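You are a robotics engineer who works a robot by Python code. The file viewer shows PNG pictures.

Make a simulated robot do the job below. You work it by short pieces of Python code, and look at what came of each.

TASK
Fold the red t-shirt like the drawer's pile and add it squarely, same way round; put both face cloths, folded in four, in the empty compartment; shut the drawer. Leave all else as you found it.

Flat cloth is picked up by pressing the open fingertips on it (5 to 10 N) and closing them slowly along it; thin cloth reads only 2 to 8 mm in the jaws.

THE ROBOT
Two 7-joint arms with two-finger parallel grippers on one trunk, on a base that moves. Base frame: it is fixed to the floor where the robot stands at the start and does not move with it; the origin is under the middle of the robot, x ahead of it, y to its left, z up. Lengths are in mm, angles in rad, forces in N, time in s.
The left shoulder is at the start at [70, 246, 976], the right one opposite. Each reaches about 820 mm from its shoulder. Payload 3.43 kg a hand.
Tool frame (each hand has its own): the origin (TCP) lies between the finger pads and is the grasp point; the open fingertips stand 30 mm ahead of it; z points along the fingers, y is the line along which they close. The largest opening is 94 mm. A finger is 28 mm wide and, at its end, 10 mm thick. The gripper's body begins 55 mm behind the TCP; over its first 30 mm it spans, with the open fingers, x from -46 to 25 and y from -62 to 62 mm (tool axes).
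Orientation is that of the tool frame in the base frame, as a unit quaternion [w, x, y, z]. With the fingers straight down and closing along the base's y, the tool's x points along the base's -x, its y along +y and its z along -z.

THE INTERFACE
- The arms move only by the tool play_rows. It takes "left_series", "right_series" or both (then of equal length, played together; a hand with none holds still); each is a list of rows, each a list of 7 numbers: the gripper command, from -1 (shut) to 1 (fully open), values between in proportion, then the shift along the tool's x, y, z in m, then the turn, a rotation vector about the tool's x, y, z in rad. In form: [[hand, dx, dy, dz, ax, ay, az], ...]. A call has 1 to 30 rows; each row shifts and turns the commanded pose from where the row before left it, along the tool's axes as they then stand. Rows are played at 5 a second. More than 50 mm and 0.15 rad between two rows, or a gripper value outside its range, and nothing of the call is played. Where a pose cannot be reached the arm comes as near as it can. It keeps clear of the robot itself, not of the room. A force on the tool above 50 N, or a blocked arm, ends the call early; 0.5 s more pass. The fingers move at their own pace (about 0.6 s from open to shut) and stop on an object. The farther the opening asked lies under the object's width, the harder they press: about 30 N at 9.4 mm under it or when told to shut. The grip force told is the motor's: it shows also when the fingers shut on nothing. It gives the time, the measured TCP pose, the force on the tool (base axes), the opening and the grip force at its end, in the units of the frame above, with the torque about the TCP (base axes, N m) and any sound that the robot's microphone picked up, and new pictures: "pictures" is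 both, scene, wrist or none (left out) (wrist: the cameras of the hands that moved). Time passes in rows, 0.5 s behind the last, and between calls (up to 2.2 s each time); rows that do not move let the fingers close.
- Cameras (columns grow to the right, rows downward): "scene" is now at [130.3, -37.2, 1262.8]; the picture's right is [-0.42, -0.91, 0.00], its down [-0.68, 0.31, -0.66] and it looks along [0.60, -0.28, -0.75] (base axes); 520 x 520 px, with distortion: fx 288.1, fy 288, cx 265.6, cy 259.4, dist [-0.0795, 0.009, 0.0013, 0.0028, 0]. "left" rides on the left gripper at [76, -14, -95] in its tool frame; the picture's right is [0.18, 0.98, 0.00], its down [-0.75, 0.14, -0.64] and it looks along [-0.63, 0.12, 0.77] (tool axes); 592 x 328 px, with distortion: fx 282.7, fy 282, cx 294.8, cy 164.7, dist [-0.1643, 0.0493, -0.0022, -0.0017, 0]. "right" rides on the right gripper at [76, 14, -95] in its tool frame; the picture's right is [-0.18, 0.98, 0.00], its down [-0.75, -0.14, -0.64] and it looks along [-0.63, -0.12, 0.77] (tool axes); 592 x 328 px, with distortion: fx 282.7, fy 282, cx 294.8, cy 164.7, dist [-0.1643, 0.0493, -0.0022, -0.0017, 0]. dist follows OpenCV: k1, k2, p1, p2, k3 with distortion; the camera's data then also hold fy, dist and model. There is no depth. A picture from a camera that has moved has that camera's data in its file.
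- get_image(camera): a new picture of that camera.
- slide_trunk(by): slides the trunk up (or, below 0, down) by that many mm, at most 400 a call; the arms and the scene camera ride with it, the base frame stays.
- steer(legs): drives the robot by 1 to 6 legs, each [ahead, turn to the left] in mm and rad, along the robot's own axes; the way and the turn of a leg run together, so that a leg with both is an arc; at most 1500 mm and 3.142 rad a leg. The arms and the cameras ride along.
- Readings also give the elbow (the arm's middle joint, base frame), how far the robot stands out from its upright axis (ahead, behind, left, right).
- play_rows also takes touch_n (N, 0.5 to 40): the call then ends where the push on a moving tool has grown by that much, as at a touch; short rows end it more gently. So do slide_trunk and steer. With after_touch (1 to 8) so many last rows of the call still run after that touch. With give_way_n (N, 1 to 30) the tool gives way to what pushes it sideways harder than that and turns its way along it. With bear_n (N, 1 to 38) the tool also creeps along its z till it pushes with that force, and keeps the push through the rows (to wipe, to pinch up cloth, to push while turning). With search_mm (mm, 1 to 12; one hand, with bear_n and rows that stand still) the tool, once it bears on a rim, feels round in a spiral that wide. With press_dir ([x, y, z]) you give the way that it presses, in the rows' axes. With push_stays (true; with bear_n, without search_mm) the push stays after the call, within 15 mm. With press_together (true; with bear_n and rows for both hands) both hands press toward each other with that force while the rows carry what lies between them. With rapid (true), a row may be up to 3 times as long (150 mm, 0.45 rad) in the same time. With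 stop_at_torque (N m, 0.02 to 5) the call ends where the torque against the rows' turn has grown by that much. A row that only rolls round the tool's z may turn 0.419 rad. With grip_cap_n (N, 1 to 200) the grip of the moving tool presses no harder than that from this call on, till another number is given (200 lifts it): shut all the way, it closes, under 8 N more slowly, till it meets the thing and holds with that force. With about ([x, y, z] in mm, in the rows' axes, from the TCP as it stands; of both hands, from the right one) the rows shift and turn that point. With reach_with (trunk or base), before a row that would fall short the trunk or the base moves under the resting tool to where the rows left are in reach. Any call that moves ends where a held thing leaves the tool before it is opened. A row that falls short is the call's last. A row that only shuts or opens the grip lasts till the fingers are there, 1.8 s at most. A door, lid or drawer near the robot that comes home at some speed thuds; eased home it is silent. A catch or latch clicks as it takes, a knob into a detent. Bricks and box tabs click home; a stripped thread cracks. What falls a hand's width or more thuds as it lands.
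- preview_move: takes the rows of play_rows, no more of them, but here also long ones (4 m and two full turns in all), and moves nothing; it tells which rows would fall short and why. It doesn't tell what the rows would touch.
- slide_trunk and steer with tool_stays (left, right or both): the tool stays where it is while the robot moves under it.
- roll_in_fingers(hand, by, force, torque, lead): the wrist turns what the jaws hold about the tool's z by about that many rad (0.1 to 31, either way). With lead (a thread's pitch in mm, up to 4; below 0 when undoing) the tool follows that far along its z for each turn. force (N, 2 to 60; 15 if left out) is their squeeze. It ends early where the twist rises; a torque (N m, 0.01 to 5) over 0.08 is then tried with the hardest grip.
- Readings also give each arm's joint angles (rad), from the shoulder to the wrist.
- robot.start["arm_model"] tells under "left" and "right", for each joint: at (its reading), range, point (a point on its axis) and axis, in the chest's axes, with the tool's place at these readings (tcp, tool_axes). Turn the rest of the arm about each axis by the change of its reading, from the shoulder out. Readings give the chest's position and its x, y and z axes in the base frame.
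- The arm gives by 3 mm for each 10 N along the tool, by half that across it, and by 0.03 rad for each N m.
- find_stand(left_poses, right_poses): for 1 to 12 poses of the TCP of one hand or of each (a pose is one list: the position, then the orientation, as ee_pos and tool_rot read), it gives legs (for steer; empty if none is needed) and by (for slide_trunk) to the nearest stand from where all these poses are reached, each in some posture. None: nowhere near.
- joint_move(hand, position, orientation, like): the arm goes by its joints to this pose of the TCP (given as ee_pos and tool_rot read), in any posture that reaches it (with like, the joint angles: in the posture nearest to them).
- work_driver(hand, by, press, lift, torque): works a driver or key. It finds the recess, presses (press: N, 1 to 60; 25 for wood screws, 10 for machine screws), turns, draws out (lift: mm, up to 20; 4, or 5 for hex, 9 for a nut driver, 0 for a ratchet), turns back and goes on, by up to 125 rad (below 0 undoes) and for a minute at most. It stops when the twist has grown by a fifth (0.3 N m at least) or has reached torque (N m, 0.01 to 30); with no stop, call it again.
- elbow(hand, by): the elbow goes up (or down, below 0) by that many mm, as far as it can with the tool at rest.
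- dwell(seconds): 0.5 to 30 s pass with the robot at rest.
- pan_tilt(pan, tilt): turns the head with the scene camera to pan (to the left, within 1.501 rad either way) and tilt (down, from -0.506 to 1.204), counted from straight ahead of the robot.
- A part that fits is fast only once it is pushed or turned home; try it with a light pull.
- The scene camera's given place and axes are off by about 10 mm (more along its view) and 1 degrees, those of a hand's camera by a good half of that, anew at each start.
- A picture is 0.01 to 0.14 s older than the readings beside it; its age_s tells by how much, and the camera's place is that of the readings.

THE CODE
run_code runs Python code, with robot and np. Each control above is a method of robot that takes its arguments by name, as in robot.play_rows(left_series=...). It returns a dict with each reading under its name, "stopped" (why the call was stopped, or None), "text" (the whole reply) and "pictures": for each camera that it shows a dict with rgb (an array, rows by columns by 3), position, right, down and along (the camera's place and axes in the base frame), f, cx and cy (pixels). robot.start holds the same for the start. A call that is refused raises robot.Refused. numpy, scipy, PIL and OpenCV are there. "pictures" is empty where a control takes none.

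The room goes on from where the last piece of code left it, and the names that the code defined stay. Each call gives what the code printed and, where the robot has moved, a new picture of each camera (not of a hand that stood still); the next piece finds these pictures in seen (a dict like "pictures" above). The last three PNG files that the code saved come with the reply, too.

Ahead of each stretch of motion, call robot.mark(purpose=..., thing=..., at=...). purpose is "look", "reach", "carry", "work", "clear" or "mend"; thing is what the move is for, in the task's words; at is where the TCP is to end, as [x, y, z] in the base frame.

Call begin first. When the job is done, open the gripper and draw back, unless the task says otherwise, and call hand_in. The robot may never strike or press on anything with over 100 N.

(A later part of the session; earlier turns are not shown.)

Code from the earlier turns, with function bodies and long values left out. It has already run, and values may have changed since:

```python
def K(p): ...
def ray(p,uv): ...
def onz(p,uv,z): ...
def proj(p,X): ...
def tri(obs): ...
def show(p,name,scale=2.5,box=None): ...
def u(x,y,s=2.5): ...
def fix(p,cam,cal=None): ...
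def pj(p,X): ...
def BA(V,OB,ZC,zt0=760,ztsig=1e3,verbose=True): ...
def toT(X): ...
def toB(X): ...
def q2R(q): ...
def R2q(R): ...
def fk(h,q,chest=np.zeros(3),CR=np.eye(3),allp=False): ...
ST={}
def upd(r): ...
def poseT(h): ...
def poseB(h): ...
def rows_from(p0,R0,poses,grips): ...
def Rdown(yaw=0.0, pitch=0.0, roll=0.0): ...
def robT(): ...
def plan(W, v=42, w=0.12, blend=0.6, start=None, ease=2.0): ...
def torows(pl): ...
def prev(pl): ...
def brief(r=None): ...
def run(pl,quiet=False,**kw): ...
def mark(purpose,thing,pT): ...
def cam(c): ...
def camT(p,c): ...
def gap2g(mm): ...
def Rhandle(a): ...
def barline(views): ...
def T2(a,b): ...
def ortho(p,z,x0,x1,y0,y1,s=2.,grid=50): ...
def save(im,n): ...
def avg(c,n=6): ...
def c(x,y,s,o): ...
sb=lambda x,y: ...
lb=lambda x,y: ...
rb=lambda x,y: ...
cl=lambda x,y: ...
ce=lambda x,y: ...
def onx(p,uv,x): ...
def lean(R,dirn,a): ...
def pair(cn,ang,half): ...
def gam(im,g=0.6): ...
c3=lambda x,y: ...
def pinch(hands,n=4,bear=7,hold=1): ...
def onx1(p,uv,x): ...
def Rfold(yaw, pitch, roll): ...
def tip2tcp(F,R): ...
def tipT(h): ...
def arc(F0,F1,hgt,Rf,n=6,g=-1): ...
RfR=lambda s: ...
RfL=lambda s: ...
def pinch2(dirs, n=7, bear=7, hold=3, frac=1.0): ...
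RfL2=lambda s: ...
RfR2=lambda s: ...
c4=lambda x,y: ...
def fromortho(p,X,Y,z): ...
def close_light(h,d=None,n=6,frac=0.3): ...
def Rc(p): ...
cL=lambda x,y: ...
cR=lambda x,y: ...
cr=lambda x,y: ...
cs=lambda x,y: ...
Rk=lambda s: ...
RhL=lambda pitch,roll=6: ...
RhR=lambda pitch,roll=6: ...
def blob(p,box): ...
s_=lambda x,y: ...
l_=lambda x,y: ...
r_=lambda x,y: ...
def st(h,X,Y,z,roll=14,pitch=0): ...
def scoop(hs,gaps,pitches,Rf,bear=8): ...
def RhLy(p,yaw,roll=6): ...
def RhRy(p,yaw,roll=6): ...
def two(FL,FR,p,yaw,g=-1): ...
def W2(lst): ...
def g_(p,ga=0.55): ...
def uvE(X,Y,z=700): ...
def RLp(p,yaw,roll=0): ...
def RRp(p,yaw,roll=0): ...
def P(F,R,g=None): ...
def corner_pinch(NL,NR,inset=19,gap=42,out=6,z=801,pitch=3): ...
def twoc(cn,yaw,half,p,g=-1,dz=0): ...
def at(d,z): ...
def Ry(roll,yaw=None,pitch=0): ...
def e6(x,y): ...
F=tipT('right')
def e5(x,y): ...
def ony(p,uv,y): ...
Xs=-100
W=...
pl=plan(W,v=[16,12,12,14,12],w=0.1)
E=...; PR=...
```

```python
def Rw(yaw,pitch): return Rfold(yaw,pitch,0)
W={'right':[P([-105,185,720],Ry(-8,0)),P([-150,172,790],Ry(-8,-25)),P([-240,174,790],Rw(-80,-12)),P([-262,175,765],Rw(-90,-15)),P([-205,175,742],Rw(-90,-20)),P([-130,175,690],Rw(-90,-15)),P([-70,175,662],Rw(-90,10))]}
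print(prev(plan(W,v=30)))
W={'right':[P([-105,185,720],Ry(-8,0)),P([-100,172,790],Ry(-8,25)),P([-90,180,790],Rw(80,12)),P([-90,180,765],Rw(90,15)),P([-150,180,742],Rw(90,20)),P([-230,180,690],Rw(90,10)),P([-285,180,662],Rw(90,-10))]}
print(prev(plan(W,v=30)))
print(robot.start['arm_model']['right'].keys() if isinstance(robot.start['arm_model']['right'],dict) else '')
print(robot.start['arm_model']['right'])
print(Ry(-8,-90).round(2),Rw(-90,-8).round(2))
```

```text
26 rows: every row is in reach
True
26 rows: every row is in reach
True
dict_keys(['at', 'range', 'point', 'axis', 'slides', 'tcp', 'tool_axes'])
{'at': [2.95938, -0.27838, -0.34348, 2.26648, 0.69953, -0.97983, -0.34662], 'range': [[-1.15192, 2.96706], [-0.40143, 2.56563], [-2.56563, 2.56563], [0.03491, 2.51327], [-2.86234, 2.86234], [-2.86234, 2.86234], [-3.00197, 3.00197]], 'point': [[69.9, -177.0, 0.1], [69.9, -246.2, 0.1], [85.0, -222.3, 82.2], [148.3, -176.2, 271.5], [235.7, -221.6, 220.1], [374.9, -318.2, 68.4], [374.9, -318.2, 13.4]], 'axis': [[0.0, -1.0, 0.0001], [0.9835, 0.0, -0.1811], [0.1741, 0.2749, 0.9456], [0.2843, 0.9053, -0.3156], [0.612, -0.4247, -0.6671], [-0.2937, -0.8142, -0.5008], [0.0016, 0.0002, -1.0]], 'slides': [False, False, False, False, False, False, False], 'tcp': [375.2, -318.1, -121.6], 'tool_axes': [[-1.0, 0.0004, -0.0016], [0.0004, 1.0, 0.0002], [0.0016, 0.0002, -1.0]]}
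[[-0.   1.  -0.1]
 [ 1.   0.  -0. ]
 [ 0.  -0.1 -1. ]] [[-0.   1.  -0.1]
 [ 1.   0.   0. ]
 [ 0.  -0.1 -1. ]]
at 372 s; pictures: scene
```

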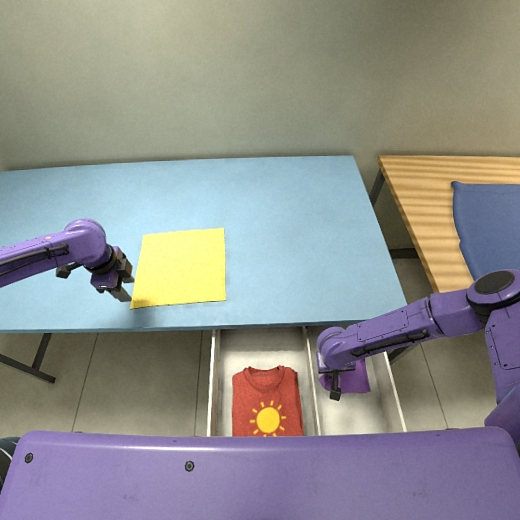

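```python
W={'right':[P([-104,190,715],Ry(-9,0)),P([-135,178,785],Ry(-9,-20)),P([-215,180,792],Rw(-75,-12)),P([-250,181,780],Rw(-90,-15))]}
pl=plan(W,v=[18,22,26,22],w=0.13)
if prev(pl):
    mark('mend','purple face cloth',W['right'][-1][0]); run(pl)
    PR=avg('right',1); show(PR,'r.png',2)
    E=avg('scene',2); show(E,'e.png',5,(280,290,440,450)); print(ST['right_elbow'],toT(np.array(ST['right_elbow'])))
```

```text
19 rows: right hand would fall short: row 18 (row 18: joint 3, 7 at its end (1 is at the shoulder); short by 4.0 mm and 0.035 rad; another posture of the arm reaches the last pose; with reach_with the robot looks for a place from which the rows are in reach)
at 372 s; pictures: scene
```

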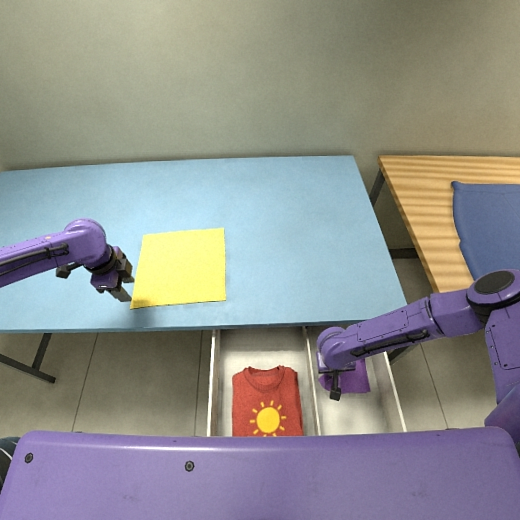

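```python
W={'right':[P([-102,190,715],Ry(-9,0)),P([-104,175,785],Ry(-9,20)),P([-100,171,795],Rw(75,12)),P([-92,170,778],Rw(90,18))]}
pl=plan(W,v=[18,22,26,22],w=0.13)
if prev(pl):
    mark('mend','purple face cloth',W['right'][-1][0]); run(pl)
    PR=avg('right',1); show(PR,'r.png',2)
    E=avg('scene',2); show(E,'e.png',5,(280,290,440,450)); print(toT(np.array(ST['right_elbow'])))
```

```text
18 rows: every row is in reach
left [ 62.5 751.9 915.1] z [0.05, 0.0, -1.0] y [1.0, 0.06, 0.05] F [0.2 0.4 0.3] gap 42.6 gf 0.0 q [1.8, 1.16, 0.92, 1.82, -1.28, -1.27, -0.48]
right [-100.7  170.9  805.7] z [0.3, 0.0, -0.95] y [-0.95, 0.01, -0.3] F [ 0.  -0.6  1.2] gap 12.6 gf 22.0 q [1.66, 0.92, 0.5, 2.26, -2.45, -1.0, 0.56]
t 375.8 robot [-420.8  418.6   -1.7] chest z 1239.4 stopped None
>> ["right joints allow a turn about the tool's z of: [2.793, -4.538]"]
[-179.2  -59.5 1231. ]
at 377 s; pictures: scene, right, r.png, e.png
```

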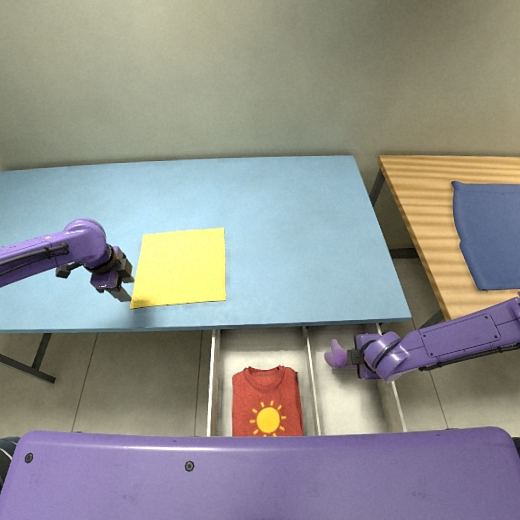

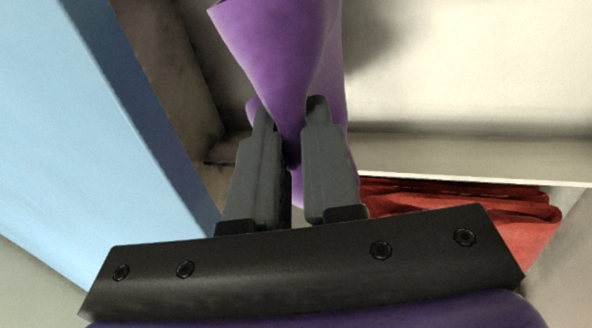

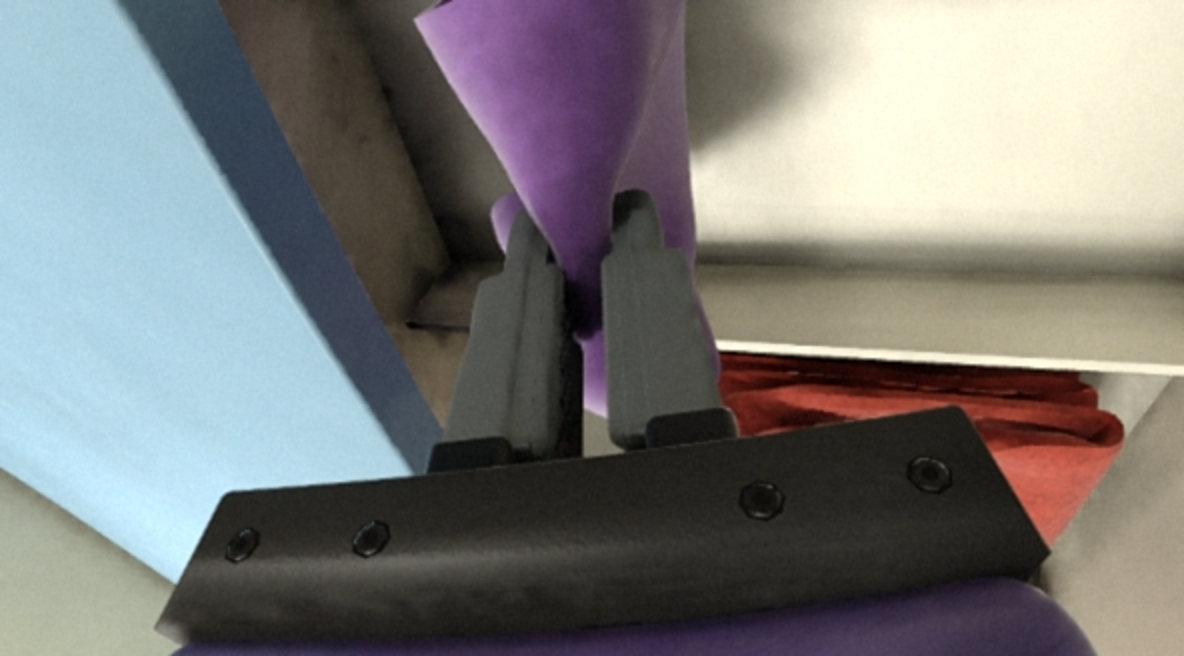

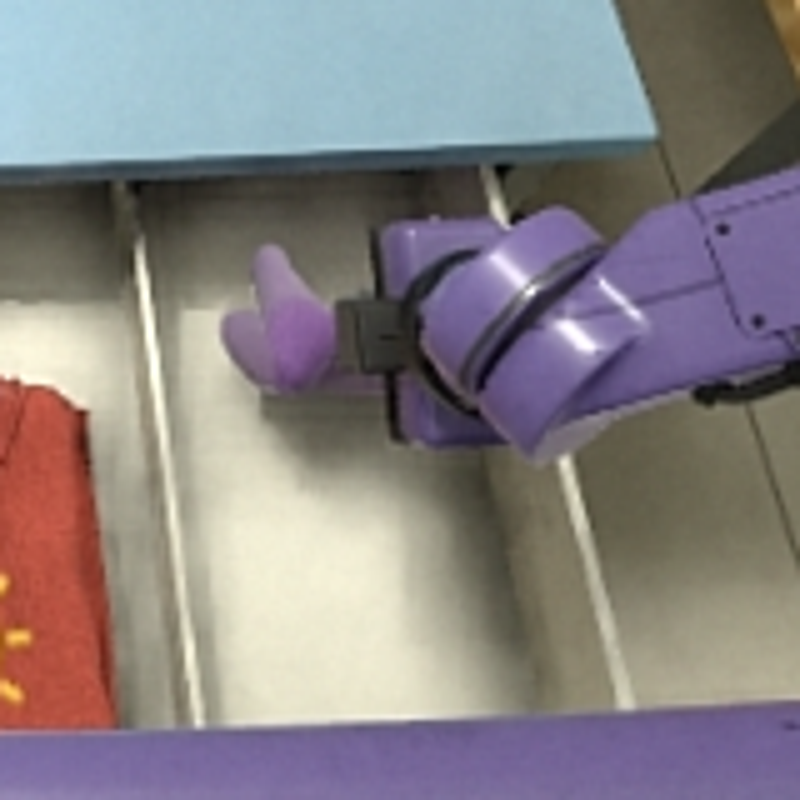

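```python
W={'right':[P([-130,170,757],Rw(90,22)),P([-175,170,735],Rw(90,22)),P([-215,170,706],Rw(90,15)),P([-248,170,680],Rw(90,3)),P([-266,170,665],Rw(90,-8))]}
pl=plan(W,v=[16,18,18,16,10],w=0.1)
if prev(pl):
    mark('carry','purple face cloth',W['right'][-1][0]); run(pl)
    PR=avg('right',1); show(PR,'r.png',2)
    E=avg('scene',2); save(ortho(E,655,-300,0,40,320,3),'o.png'); print(toT(np.array(ST['right_elbow'])))
```

```text
15 rows: every row is in reach
left [ 62.3 752.  915. ] z [0.05, 0.0, -1.0] y [1.0, 0.06, 0.05] F [-0.1  0.2  0.3] gap 42.6 gf 0.1 q [1.8, 1.16, 0.92, 1.82, -1.28, -1.27, -0.48]
right [-262.5  168.5  694.8] z [-0.14, -0.0, -0.99] y [-0.99, -0.01, 0.14] F [0.4 0.  1. ] gap 12.5 gf 21.1 q [1.32, 0.66, 0.4, 2.05, -2.38, -0.76, 0.57]
t 381.1 robot [-420.8  418.6   -1.7] chest z 1239.4 stopped None
>> ["right joints allow a turn about the tool's z of: [2.967, -4.363]"]
[-144.6   -8.1 1154. ]
at 381 s; pictures: scene, right, r.png, o.png
```

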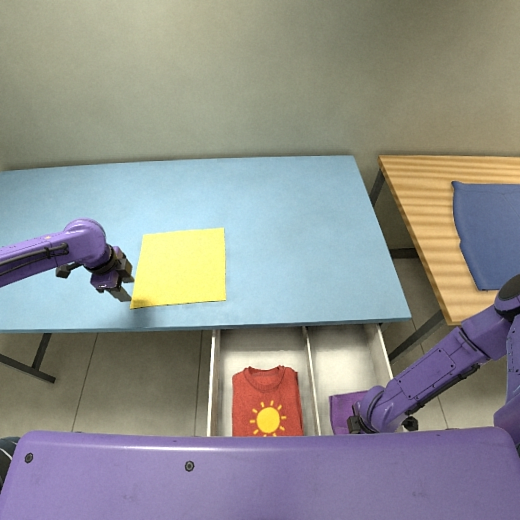

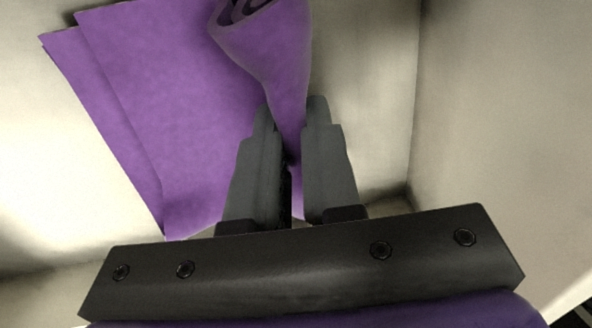

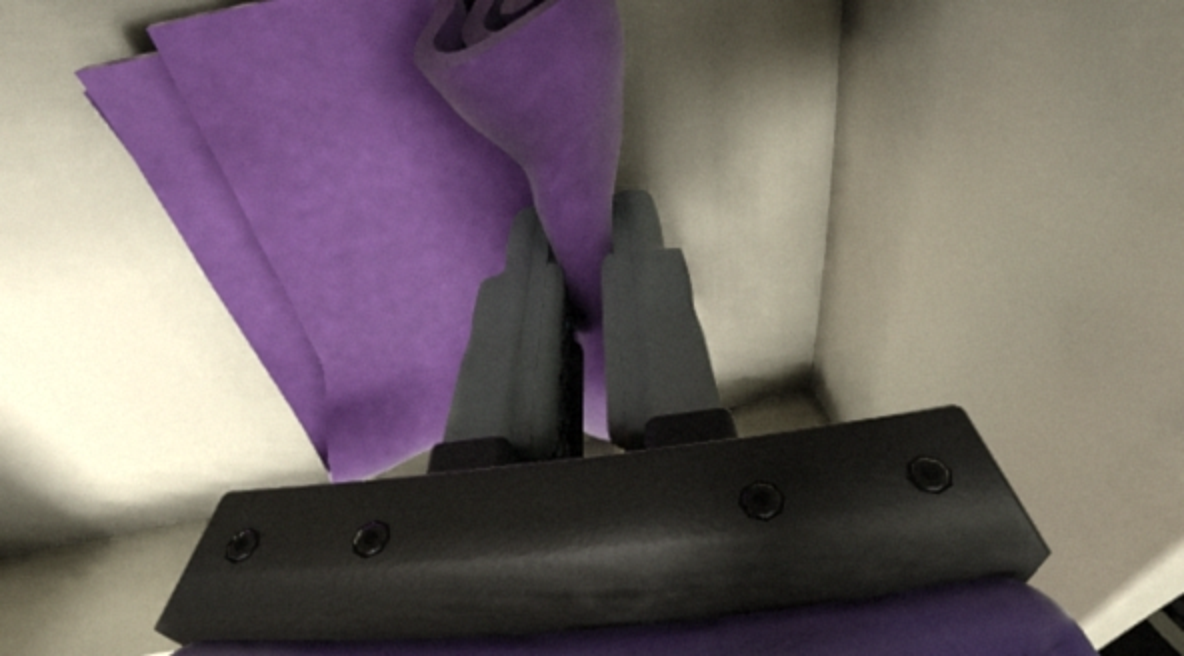

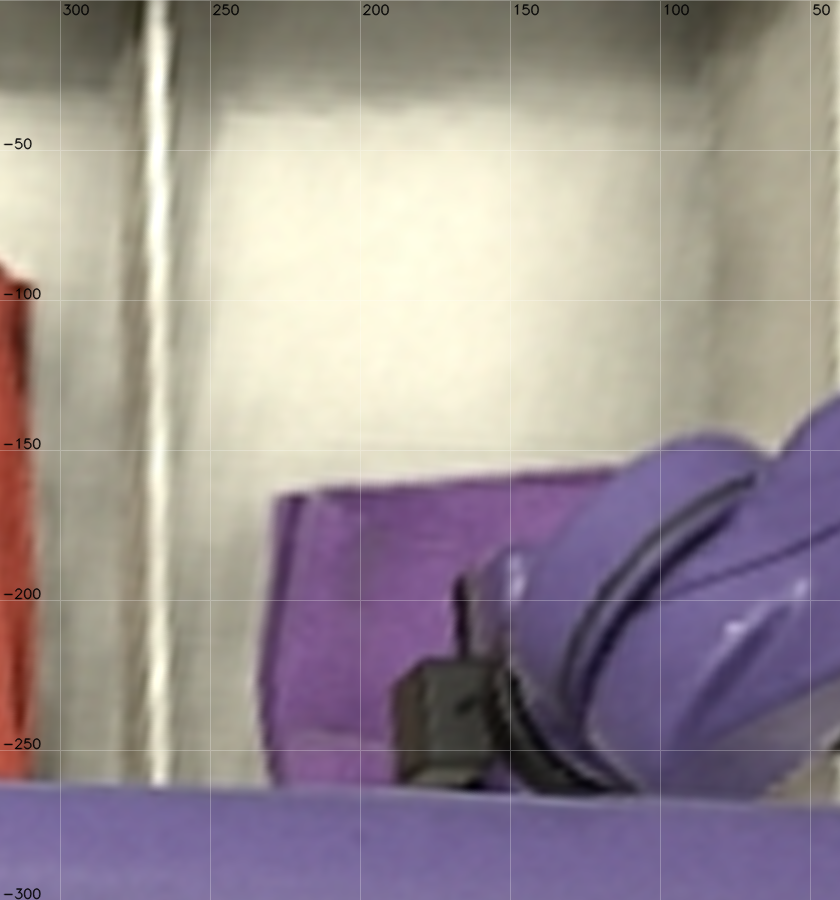

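```python
for z in (635,643,650): print(z,[onz(PR,np.array(q)/2,z) for q in [(840,40),(815,370),(75,72),(83,92),(147,28),(335,482)]])
print('front top inner',onz(PR,np.array((1085,630))/2,770),onz(PR,np.array((1180,545))/2,770),onz(PR,np.array((1120,650))/2,770))
print(tri([(E,proj(E,np.array([-166,229,655.]))),(PR,np.array([334,478])/2)]))
```

```text
635 [array([-350.8,  139.3,  635. ]), array([-351.6,  272.7,  635. ]), array([-149.5,  101.1,  635. ]), array([-148. ,  105.8,  635. ]), array([-173. ,   96.5,  635. ]), array([-138.4,  273.9,  635. ])]
643 [array([-346.3,  137. ,  643. ]), array([-347.1,  263.5,  643. ]), array([-155.3,  100.7,  643. ]), array([-153.9,  105.1,  643. ]), array([-177.6,   96.3,  643. ]), array([-144.8,  264.7,  643. ])]
650 [array([-342.4,  134.9,  650. ]), array([-343.1,  255.5,  650. ]), array([-160.4,  100.4,  650. ]), array([-159. ,  104.6,  650. ]), array([-181.6,   96.2,  650. ]), array([-150.3,  256.6,  650. ])]
front top inner [-338.8  208.8  770. ] [-335.9  174.1  770. ] [-359.8  235.3  770. ]
(array([-167.7,  231.8,  669.9]), [array([ 0.1, -0.3]), array([ 1.2, -0.1])])
at 381 s; pictures: none, as the robot has not moved
```

```python
g=gap2g(50)
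W={'right':[P([-274,171,661],Rw(90,-12)),P([-291,171,665],Rw(90,-13),g),P([-294,171,700],Rw(90,-14),g),P([-280,171,750],Rw(90,-12),g)]}
pl=plan(W,v=[6,5,12,20],blend=0.35,ease=1)
if prev(pl):
    mark('clear','purple face cloth',W['right'][-1][0]); run(pl)
    PR=avg('right',2); show(PR,'r.png',2)
    E=avg('scene',2); save(ortho(E,655,-300,0,40,320,3),'o.png')
```

```text
12 rows: every row is in reach
left [ 62.3 752.  915. ] z [0.05, 0.0, -1.0] y [1.0, 0.06, 0.05] F [0.1 0.4 0.6] gap 42.6 gf 0.0 q [1.8, 1.16, 0.91, 1.82, -1.28, -1.26, -0.48]
right [-272.7  171.2  779.1] z [-0.21, -0.0, -0.98] y [-0.98, 0.0, 0.21] F [-0.2  0.1 -0.1] gap 49.5 gf 0.0 q [1.62, 0.71, 0.28, 2.33, -2.19, -0.8, 0.5]
t 384.7 robot [-420.8  418.6   -1.7] chest z 1240.5 stopped None
>> ["right joints allow a turn about the tool's z of: [2.793, -4.363]"]
at 385 s; pictures: scene, right, r.png, o.png
```

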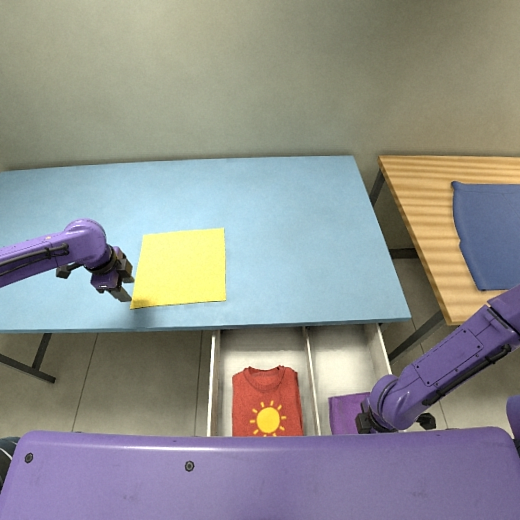

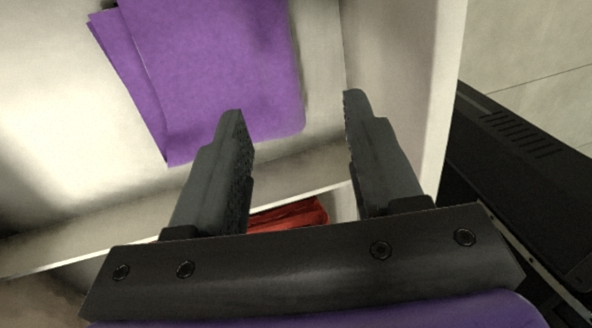

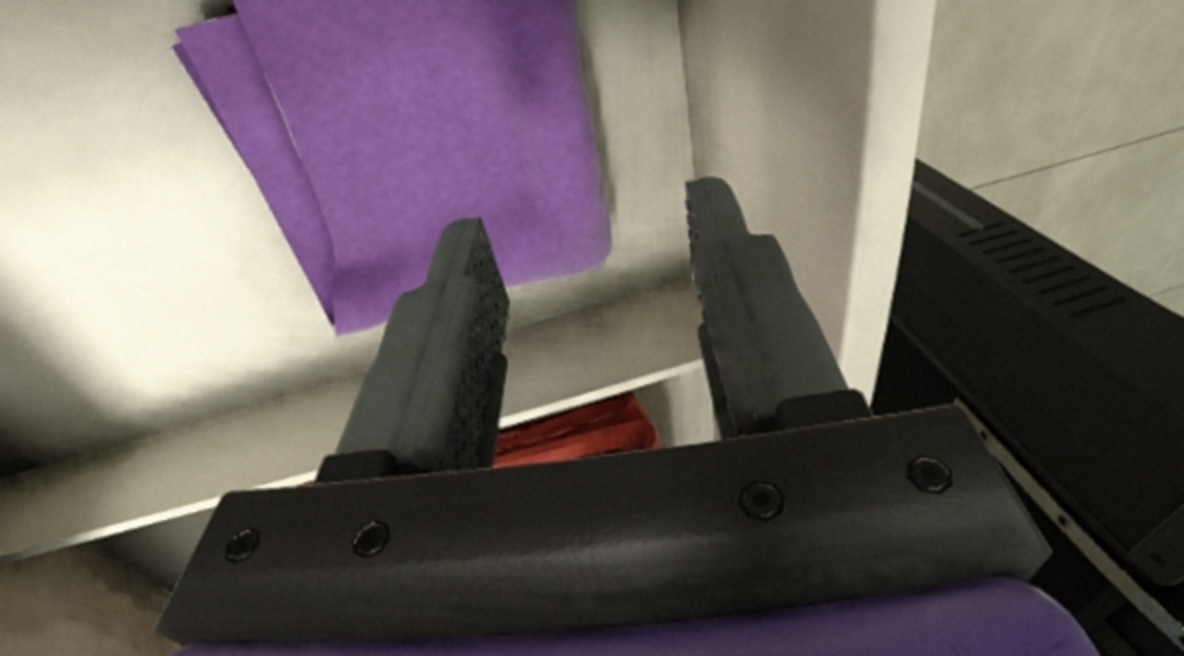

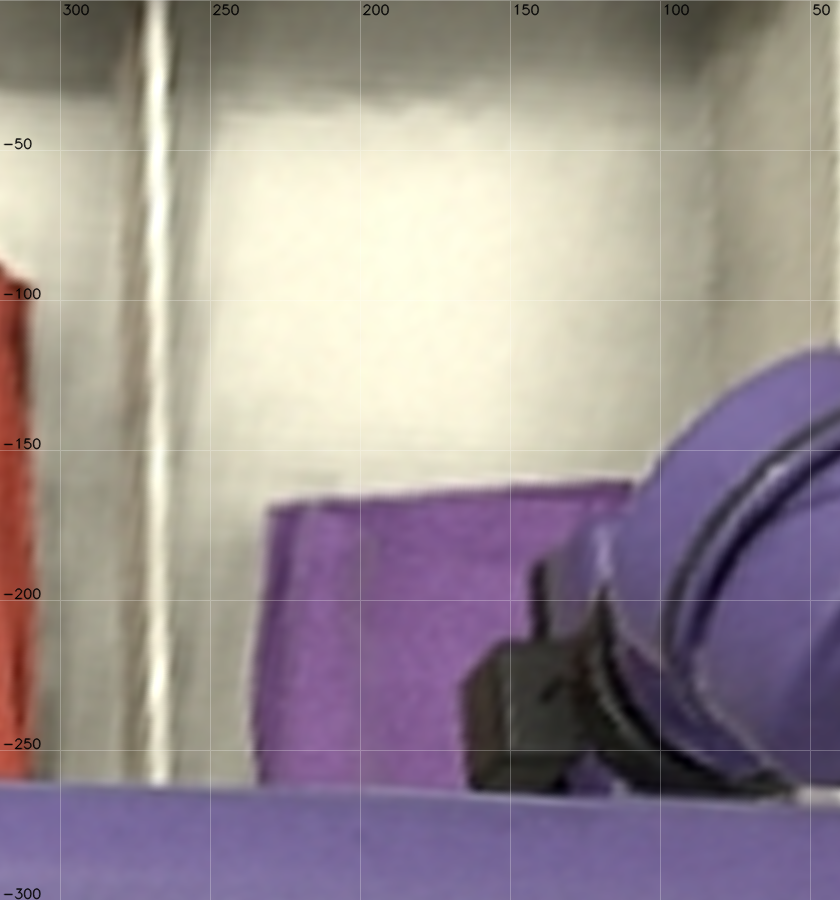

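```python
print([onz(PR,np.array(q)/2,z).round() for q,z in [((175,28),656),((172,46),650),((234,0),662),((338,333),668),((610,250),660),((578,0),660)]])
g=gap2g(42)
W={'right':[P([-235,172,835],Rw(90,-5),g)]}
pl=plan(W,v=28,ease=1.5)
mark('reach','yellow face cloth',[70,520,910]); run(pl,quiet=True)
PR=avg('right',2); show(gam(PR['rgb'],0.8),'r.png',3,(100,0,450,200))
E=avg('scene',2); save(ortho(E,801,0,400,450,850,2.2),'o.png'); PL=avg('left',2); show(PL,'l.png',2)
```

```text
[array([-170.,  101.,  656.]), array([-163.,  106.,  650.]), array([-195.,   98.,  662.]), array([-171.,  229.,  668.]), array([-297.,  233.,  660.]), array([-304.,  128.,  660.])]
at 386 s; pictures: scene, right, r.png, o.png, l.png
```

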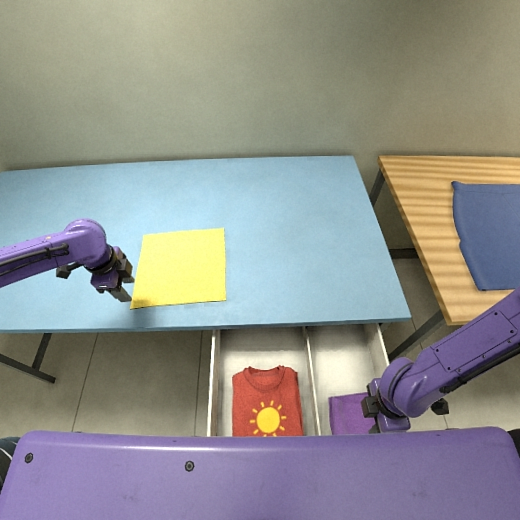

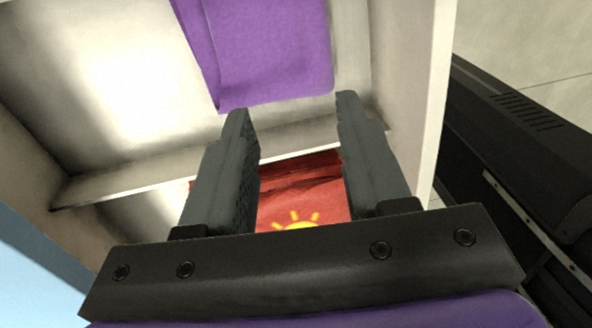

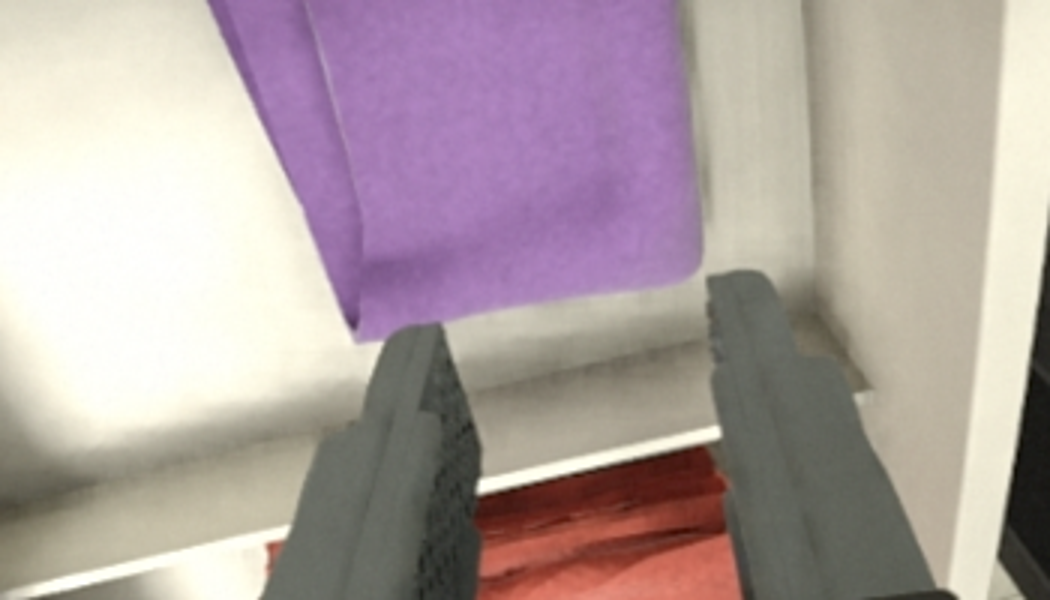

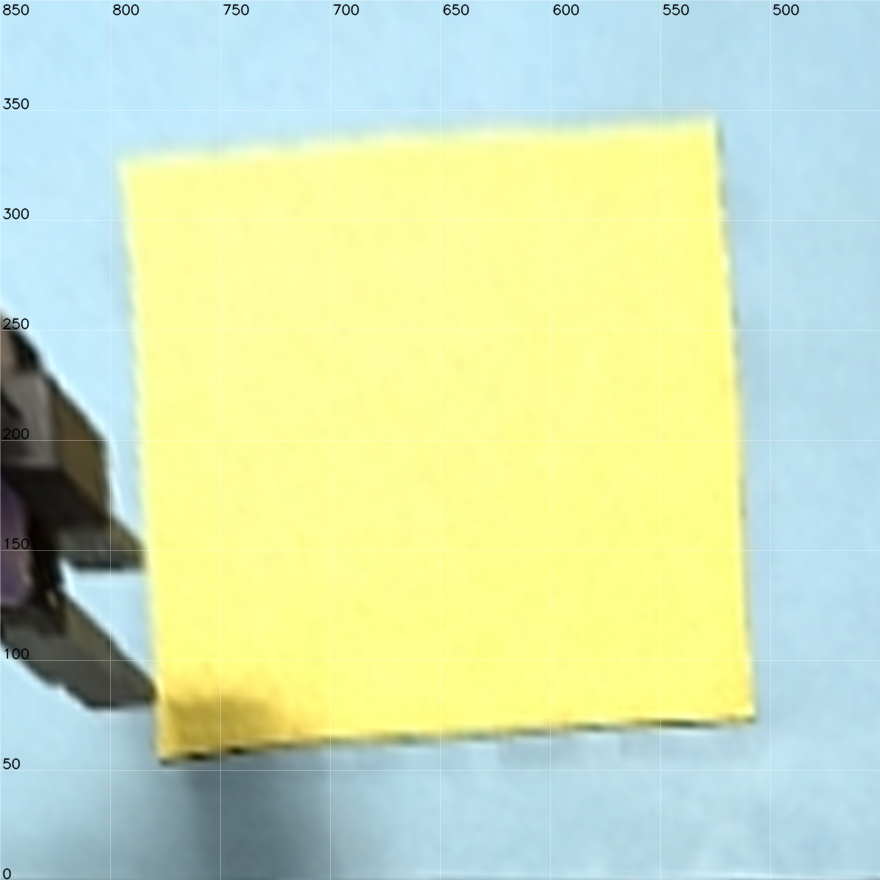

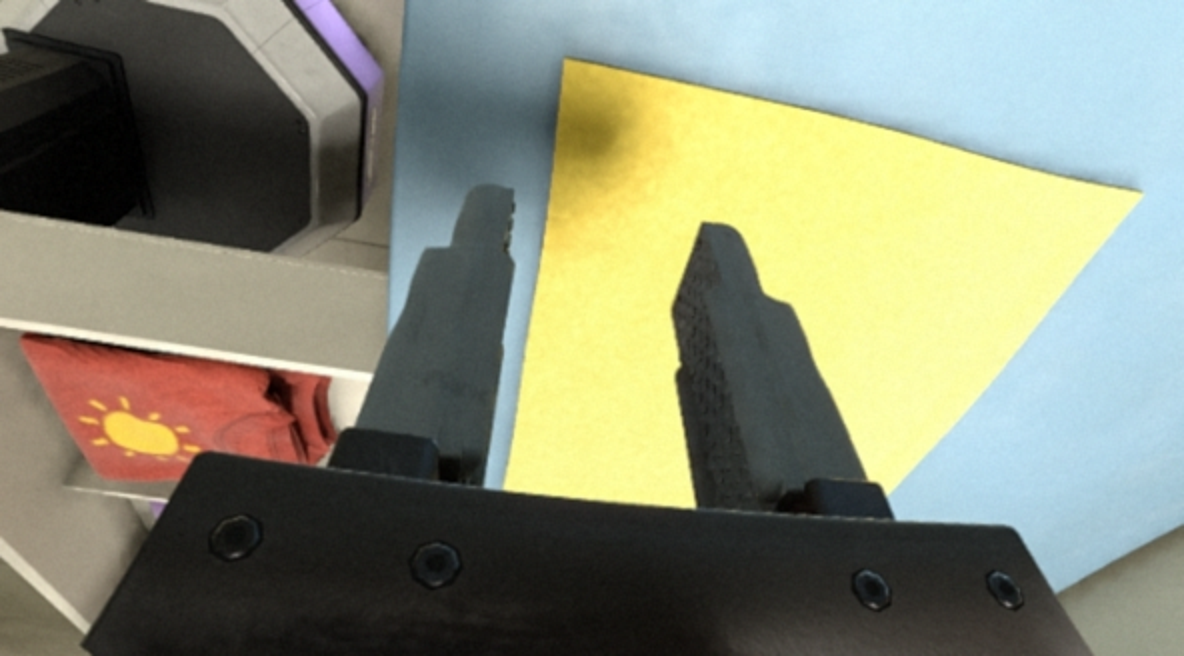

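```python
NL=onz(PL,(564/2,57/2),800); print(NL,onz(PL,(505/2,488/2),800),onz(PL,(1143/2,192/2),800))
W={'right':[P([-150,260,885],Rw(90,0),g),P([20,470,890],RRp(3,3.5),g),P([78,526,862],RRp(3,3.5),g)]}
pl=plan(W,v=[40,44,30])
if prev(pl):
    mark('reach','yellow face cloth',W['right'][-1][0]); run(pl)
    PR=avg('right',2); show(PR,'r.png',2)
```

```text
[ 53.7 774.4 800. ] [ 72.5 520.3 800. ] [329.2 791.2 800. ]
15 rows: right hand would fall short: row 2 (row 2: joint 4 at its end (1 is at the shoulder); short by 19.0 mm and 0.017 rad; another posture of the arm reaches the last pose; with reach_with the robot looks for a place from which the rows are in reach)
at 386 s; pictures: scene
```

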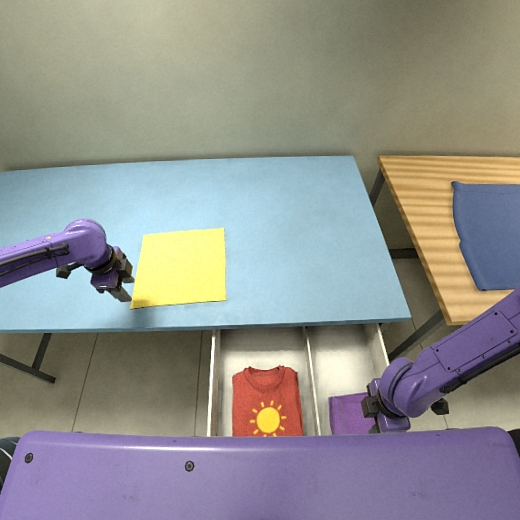

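```python
W={'right':[P([-140,215,842],Rw(90,-3),g),P([-50,340,875],Rw(90,0),g),P([30,475,885],RRp(3,3.5),g),P([78,526,862],RRp(3,3.5),g)]}
pl=plan(W,v=[36,44,44,30])
if prev(pl):
    mark('reach','yellow face cloth',W['right'][-1][0]); run(pl)
    PR=avg('right',2); show(PR,'r.png',2)
    E=avg('scene',2); save(ortho(E,655,-300,0,40,320,3),'o.png')
```

```text
15 rows: every row is in reach
left [ 62.3 752.  915. ] z [0.05, 0.0, -1.0] y [1.0, 0.06, 0.05] F [ 0.4  0.2 -0.2] gap 42.6 gf 0.0 q [1.79, 1.16, 0.91, 1.82, -1.28, -1.26, -0.48]
right [ 74.5 527.3 891.4] z [0.05, 0.0, -1.0] y [-1.0, -0.07, -0.05] F [ 0.1 -0.6  0.5] gap 42.5 gf 0.1 q [1.6, -0.3, 0.94, 0.98, -0.87, -1.23, -0.14]
t 389.3 robot [-420.8  418.6   -1.7] chest z 1241.5 stopped None
>> ["right joints allow a turn about the tool's z of: [1.571, -2.967]"]
at 389 s; pictures: scene, right, r.png, o.png
```

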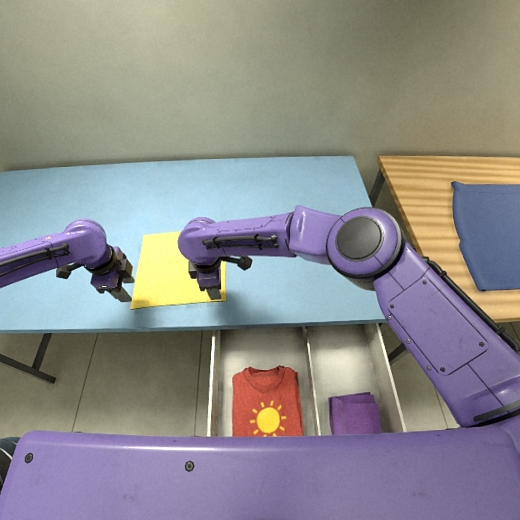

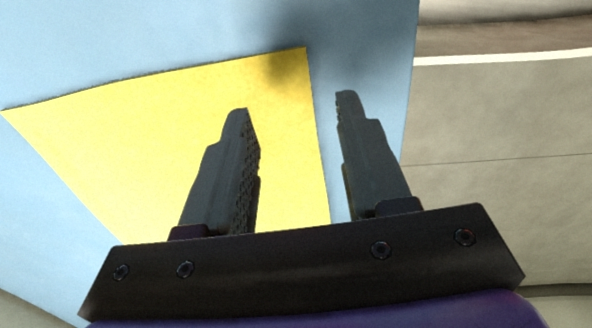

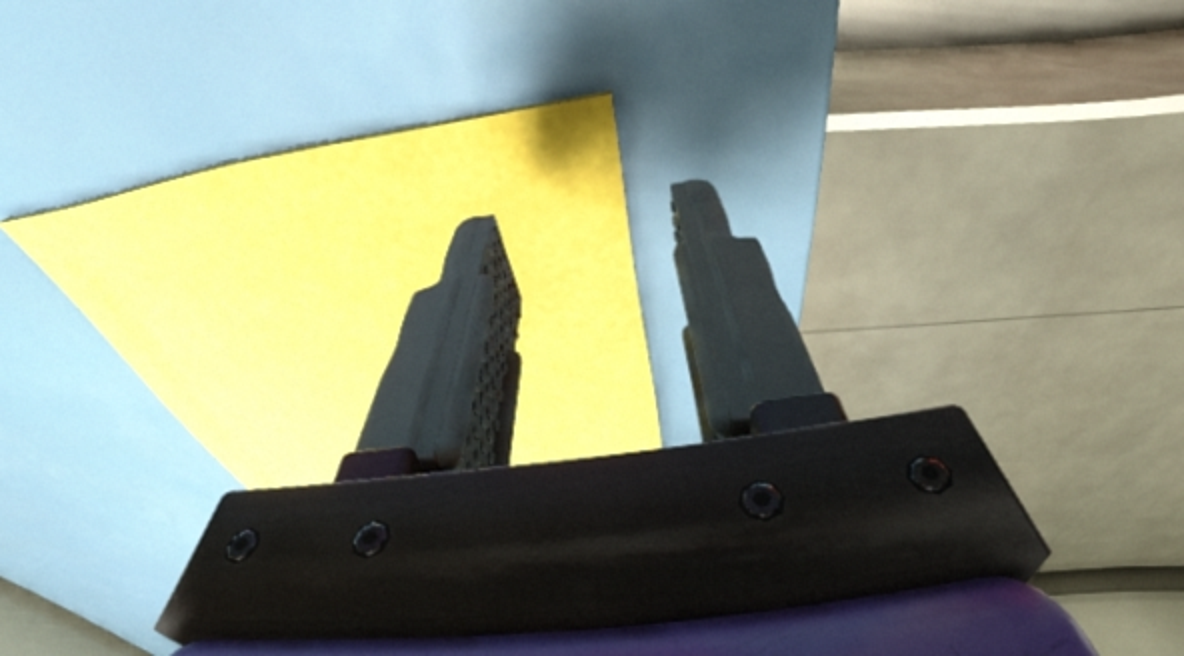

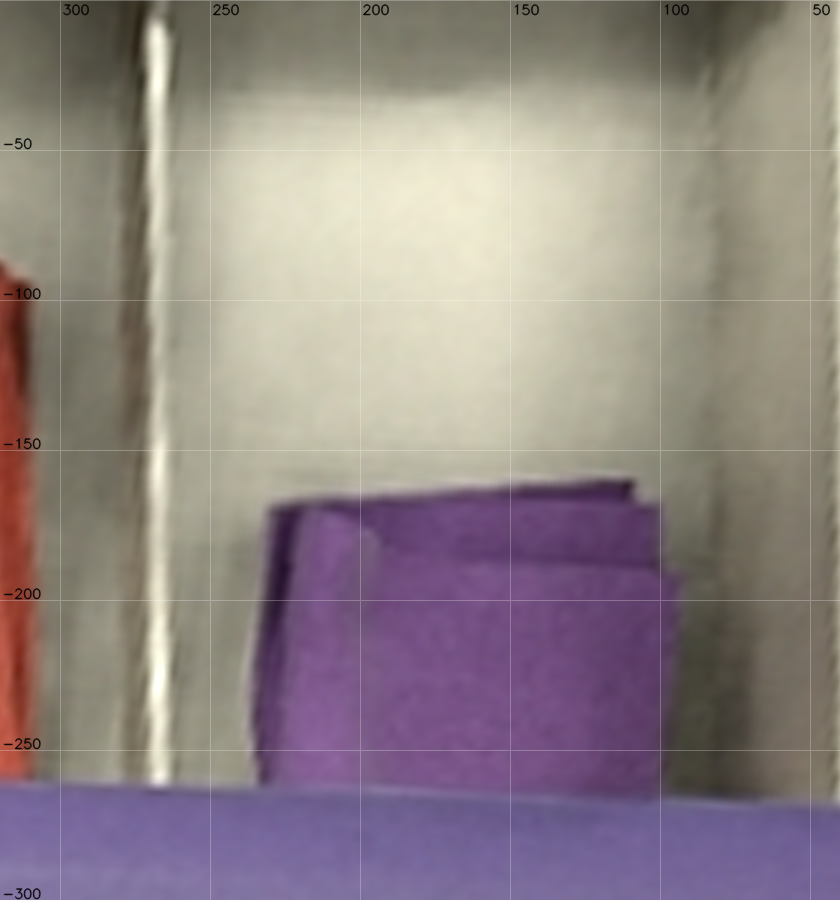

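```python
NR=onz(PR,(612/2,93/2),800); print(NR,np.linalg.norm(NL-NR))
FL_,FR_,yaw,n_,e_=corner_pinch(NL,NR); print(FL_,FR_,yaw)
half=np.linalg.norm(FL_-FR_)/2; cn0=(FL_+FR_)/2; cn0[2]=804
pl=plan(W2([twoc(cn0+[0,0,25],yaw,half,3,g),twoc(cn0,yaw,half,3,g)]),v=[25,14])
test=plan(W2([twoc(cn0,yaw,half,3,g),twoc([55,620,930],2,half,2),twoc([42,540,1058],0,half,0),twoc([60,520,1044],0,half,0),twoc([180,520,926],0,half,5),twoc([73,520,815],0,half,0)]))
if prev(pl) and prev(test):
    mark('reach','yellow face cloth',pl['left'][-1][0]); run(pl,quiet=True)
    mark('work','yellow face cloth',pl['left'][-1][0])
    pinch2({'left':-n_,'right':-n_},n=7,bear=7,hold=4)
    PL=avg('left',1); PR=avg('right',1)
    show(PL,'l.png',2); show(PR,'r.png',2)
```

```text
[ 68.5 509.4 800. ] 265.3570341132403
[ 69.7 756.2 801. ] [ 82.4 529.2 801. ] 3.196466333815778
7 rows: every row is in reach
19 rows: every row is in reach
left [ 51.4 754.1 832.9] z [0.06, 0.0, -1.0] y [1.0, 0.06, 0.06] F [ 2.2 -0.   6.6] gap 5.5 gf 20.3 q [1.63, 1.07, 0.85, 1.72, -1.43, -1.01, -0.52]
right [ 64.4 528.4 832.7] z [0.06, -0.0, -1.0] y [-1.0, -0.06, -0.06] F [ 2.6 -0.6  7.9] gap 8.8 gf 7.6 q [1.47, -0.36, 0.85, 0.87, -0.91, -1.15, -0.17]
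t 393.7 robot [-420.8  418.6   -1.7] chest z 1238.5 stopped None
>> ['left_mean force: [1.73, -1.41, 7.33]', 'right_mean force: [1.36, -2.24, 8.05]', "left joints allow a turn about the tool's z of: [2.443, -3.491]", "right joints allow a turn about the tool's z of: [3.142, -2.967]"]
tips {'left': array([ 53.3, 754.2, 803. ]), 'right': array([ 66.1, 528.4, 802.7])}
at 394 s; pictures: scene, right, left, l.png, r.png
```

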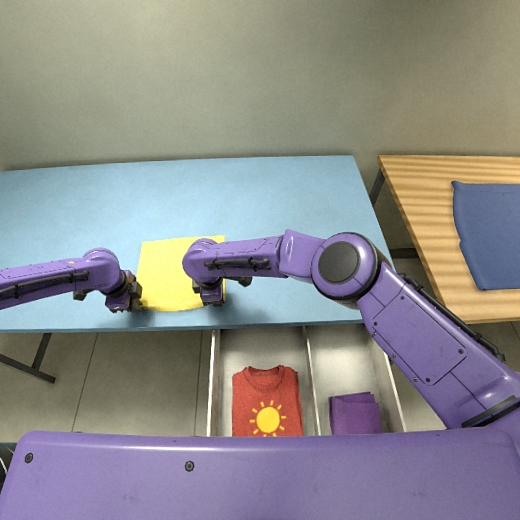

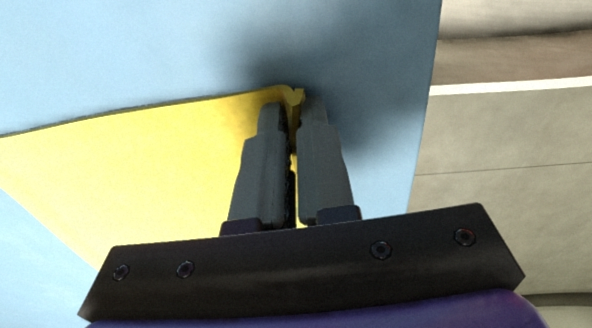

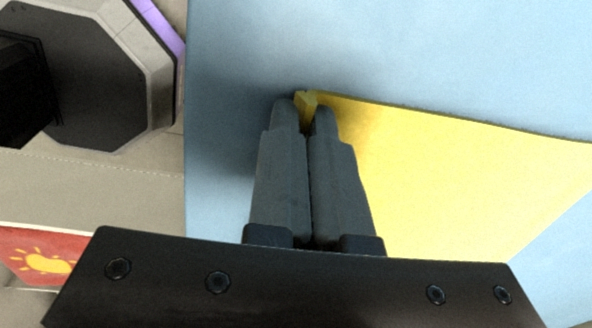

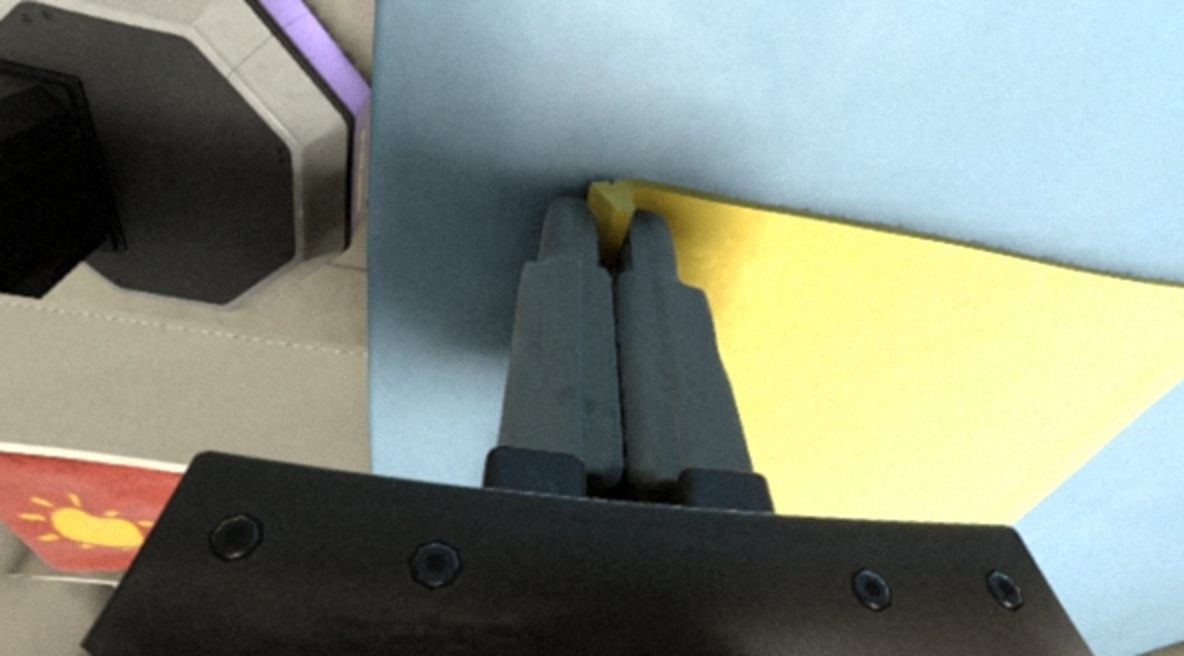

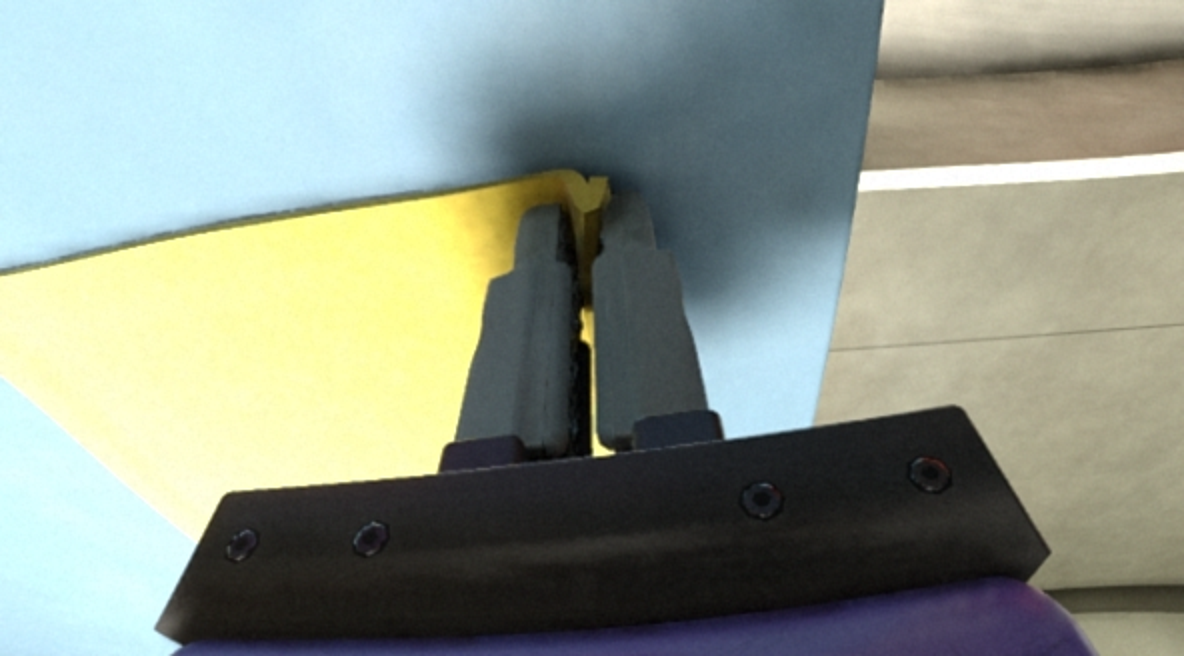

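```python
cn=(tipT('left')+tipT('right'))/2; half=np.linalg.norm(tipT('left')-tipT('right'))/2; print(cn,half)
seq=[twoc(cn+[0,0,25],yaw,half,3),twoc([54,600,930],2,half+.5,2),twoc([46,530,1030],0.5,half+1,0),twoc([42,521,1058],0,half+1,0)]
pl=plan(W2(seq),v=[14,32,30,20])
if prev(pl):
    mark('work','yellow face cloth',seq[-1][0][0]); run(pl)
```

```text
[ 59.7 641.3 802.9] 113.11307766884342
13 rows: every row is in reach
left [  43.6  635.8 1084.6] z [-0.01, -0.01, -1.0] y [1.0, 0.0, -0.01] F [-0.1 -0.6 -0.6] gap 4.8 gf 18.9 q [2.16, 0.97, 0.99, 1.98, -0.8, -1.66, -0.16]
right [  41.4  405.7 1085.1] z [-0.01, 0.01, -1.0] y [-1.0, -0.0, 0.01] F [-0.   0.4 -0.2] gap 4.5 gf 30.0 q [2.12, 0.22, 1.06, 1.65, -0.61, -1.42, -0.01]
t 396.7 robot [-420.8  418.6   -1.7] chest z 1241.4 stopped None
>> ["left joints allow a turn about the tool's z of: [3.142, -4.538]", "right joints allow a turn about the tool's z of: [2.967, -3.84]"]
at 397 s; pictures: scene, right, left
```

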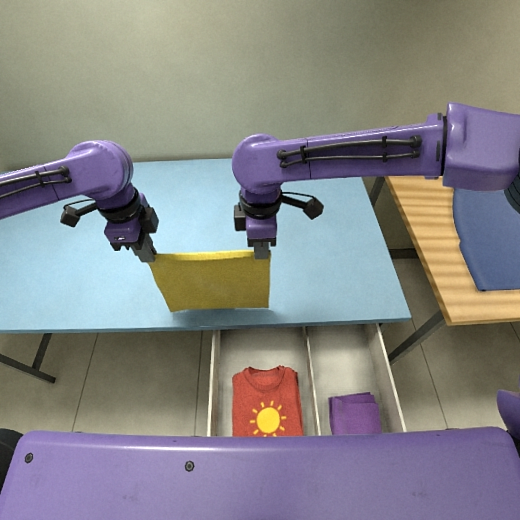

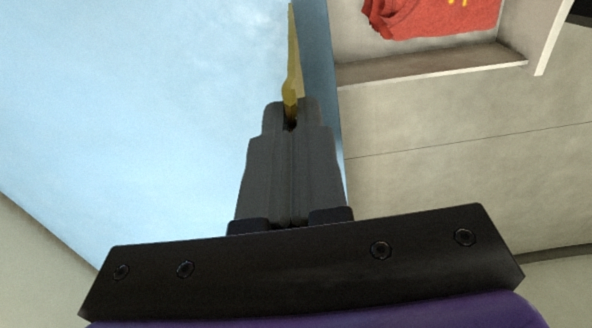

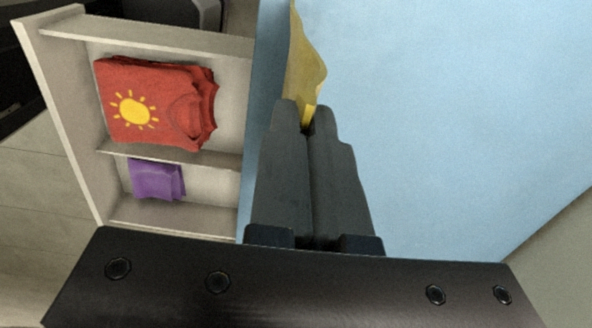

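```python
half=114.0
seq=[twoc([60,521,1046],0,half,0),twoc([92,521,1016],0,half,-3),twoc([135,521,973],0,half,0),twoc([180,521,926],0,half,5)]
pl=plan(W2(seq),v=[14,18,22,20])
if prev(pl):
    mark('work','yellow face cloth',seq[-1][0][0]); run(pl)
    E=avg('scene',2); PL=avg('left',1); PR=avg('right',1)
    save(ortho(E,801,0,300,320,720,2.5),'o.png'); show(PL,'l.png',2); show(PR,'r.png',2)
```

```text
12 rows: every row is in reach
left [176.6 636.  955.2] z [0.09, 0.0, -1.0] y [1.0, 0.0, 0.09] F [-0.3 -0.8  0.2] gap 4.8 gf 18.6 q [1.75, 0.65, 1.02, 1.4, -1.04, -1.3, -0.49]
right [177.5 406.5 956.2] z [0.09, -0.01, -1.0] y [-1.0, -0.0, -0.09] F [-0.   0.1  0.7] gap 4.4 gf 29.2 q [1.7, -0.04, 0.96, 0.96, -0.78, -1.32, -0.35]
t 402.2 robot [-420.8  418.6   -1.7] chest z 1240.4 stopped None
>> ["left joints allow a turn about the tool's z of: [2.618, -4.712]", "right joints allow a turn about the tool's z of: [3.665, -2.793]"]
at 402 s; pictures: scene, right, left, o.png, l.png, r.png
```

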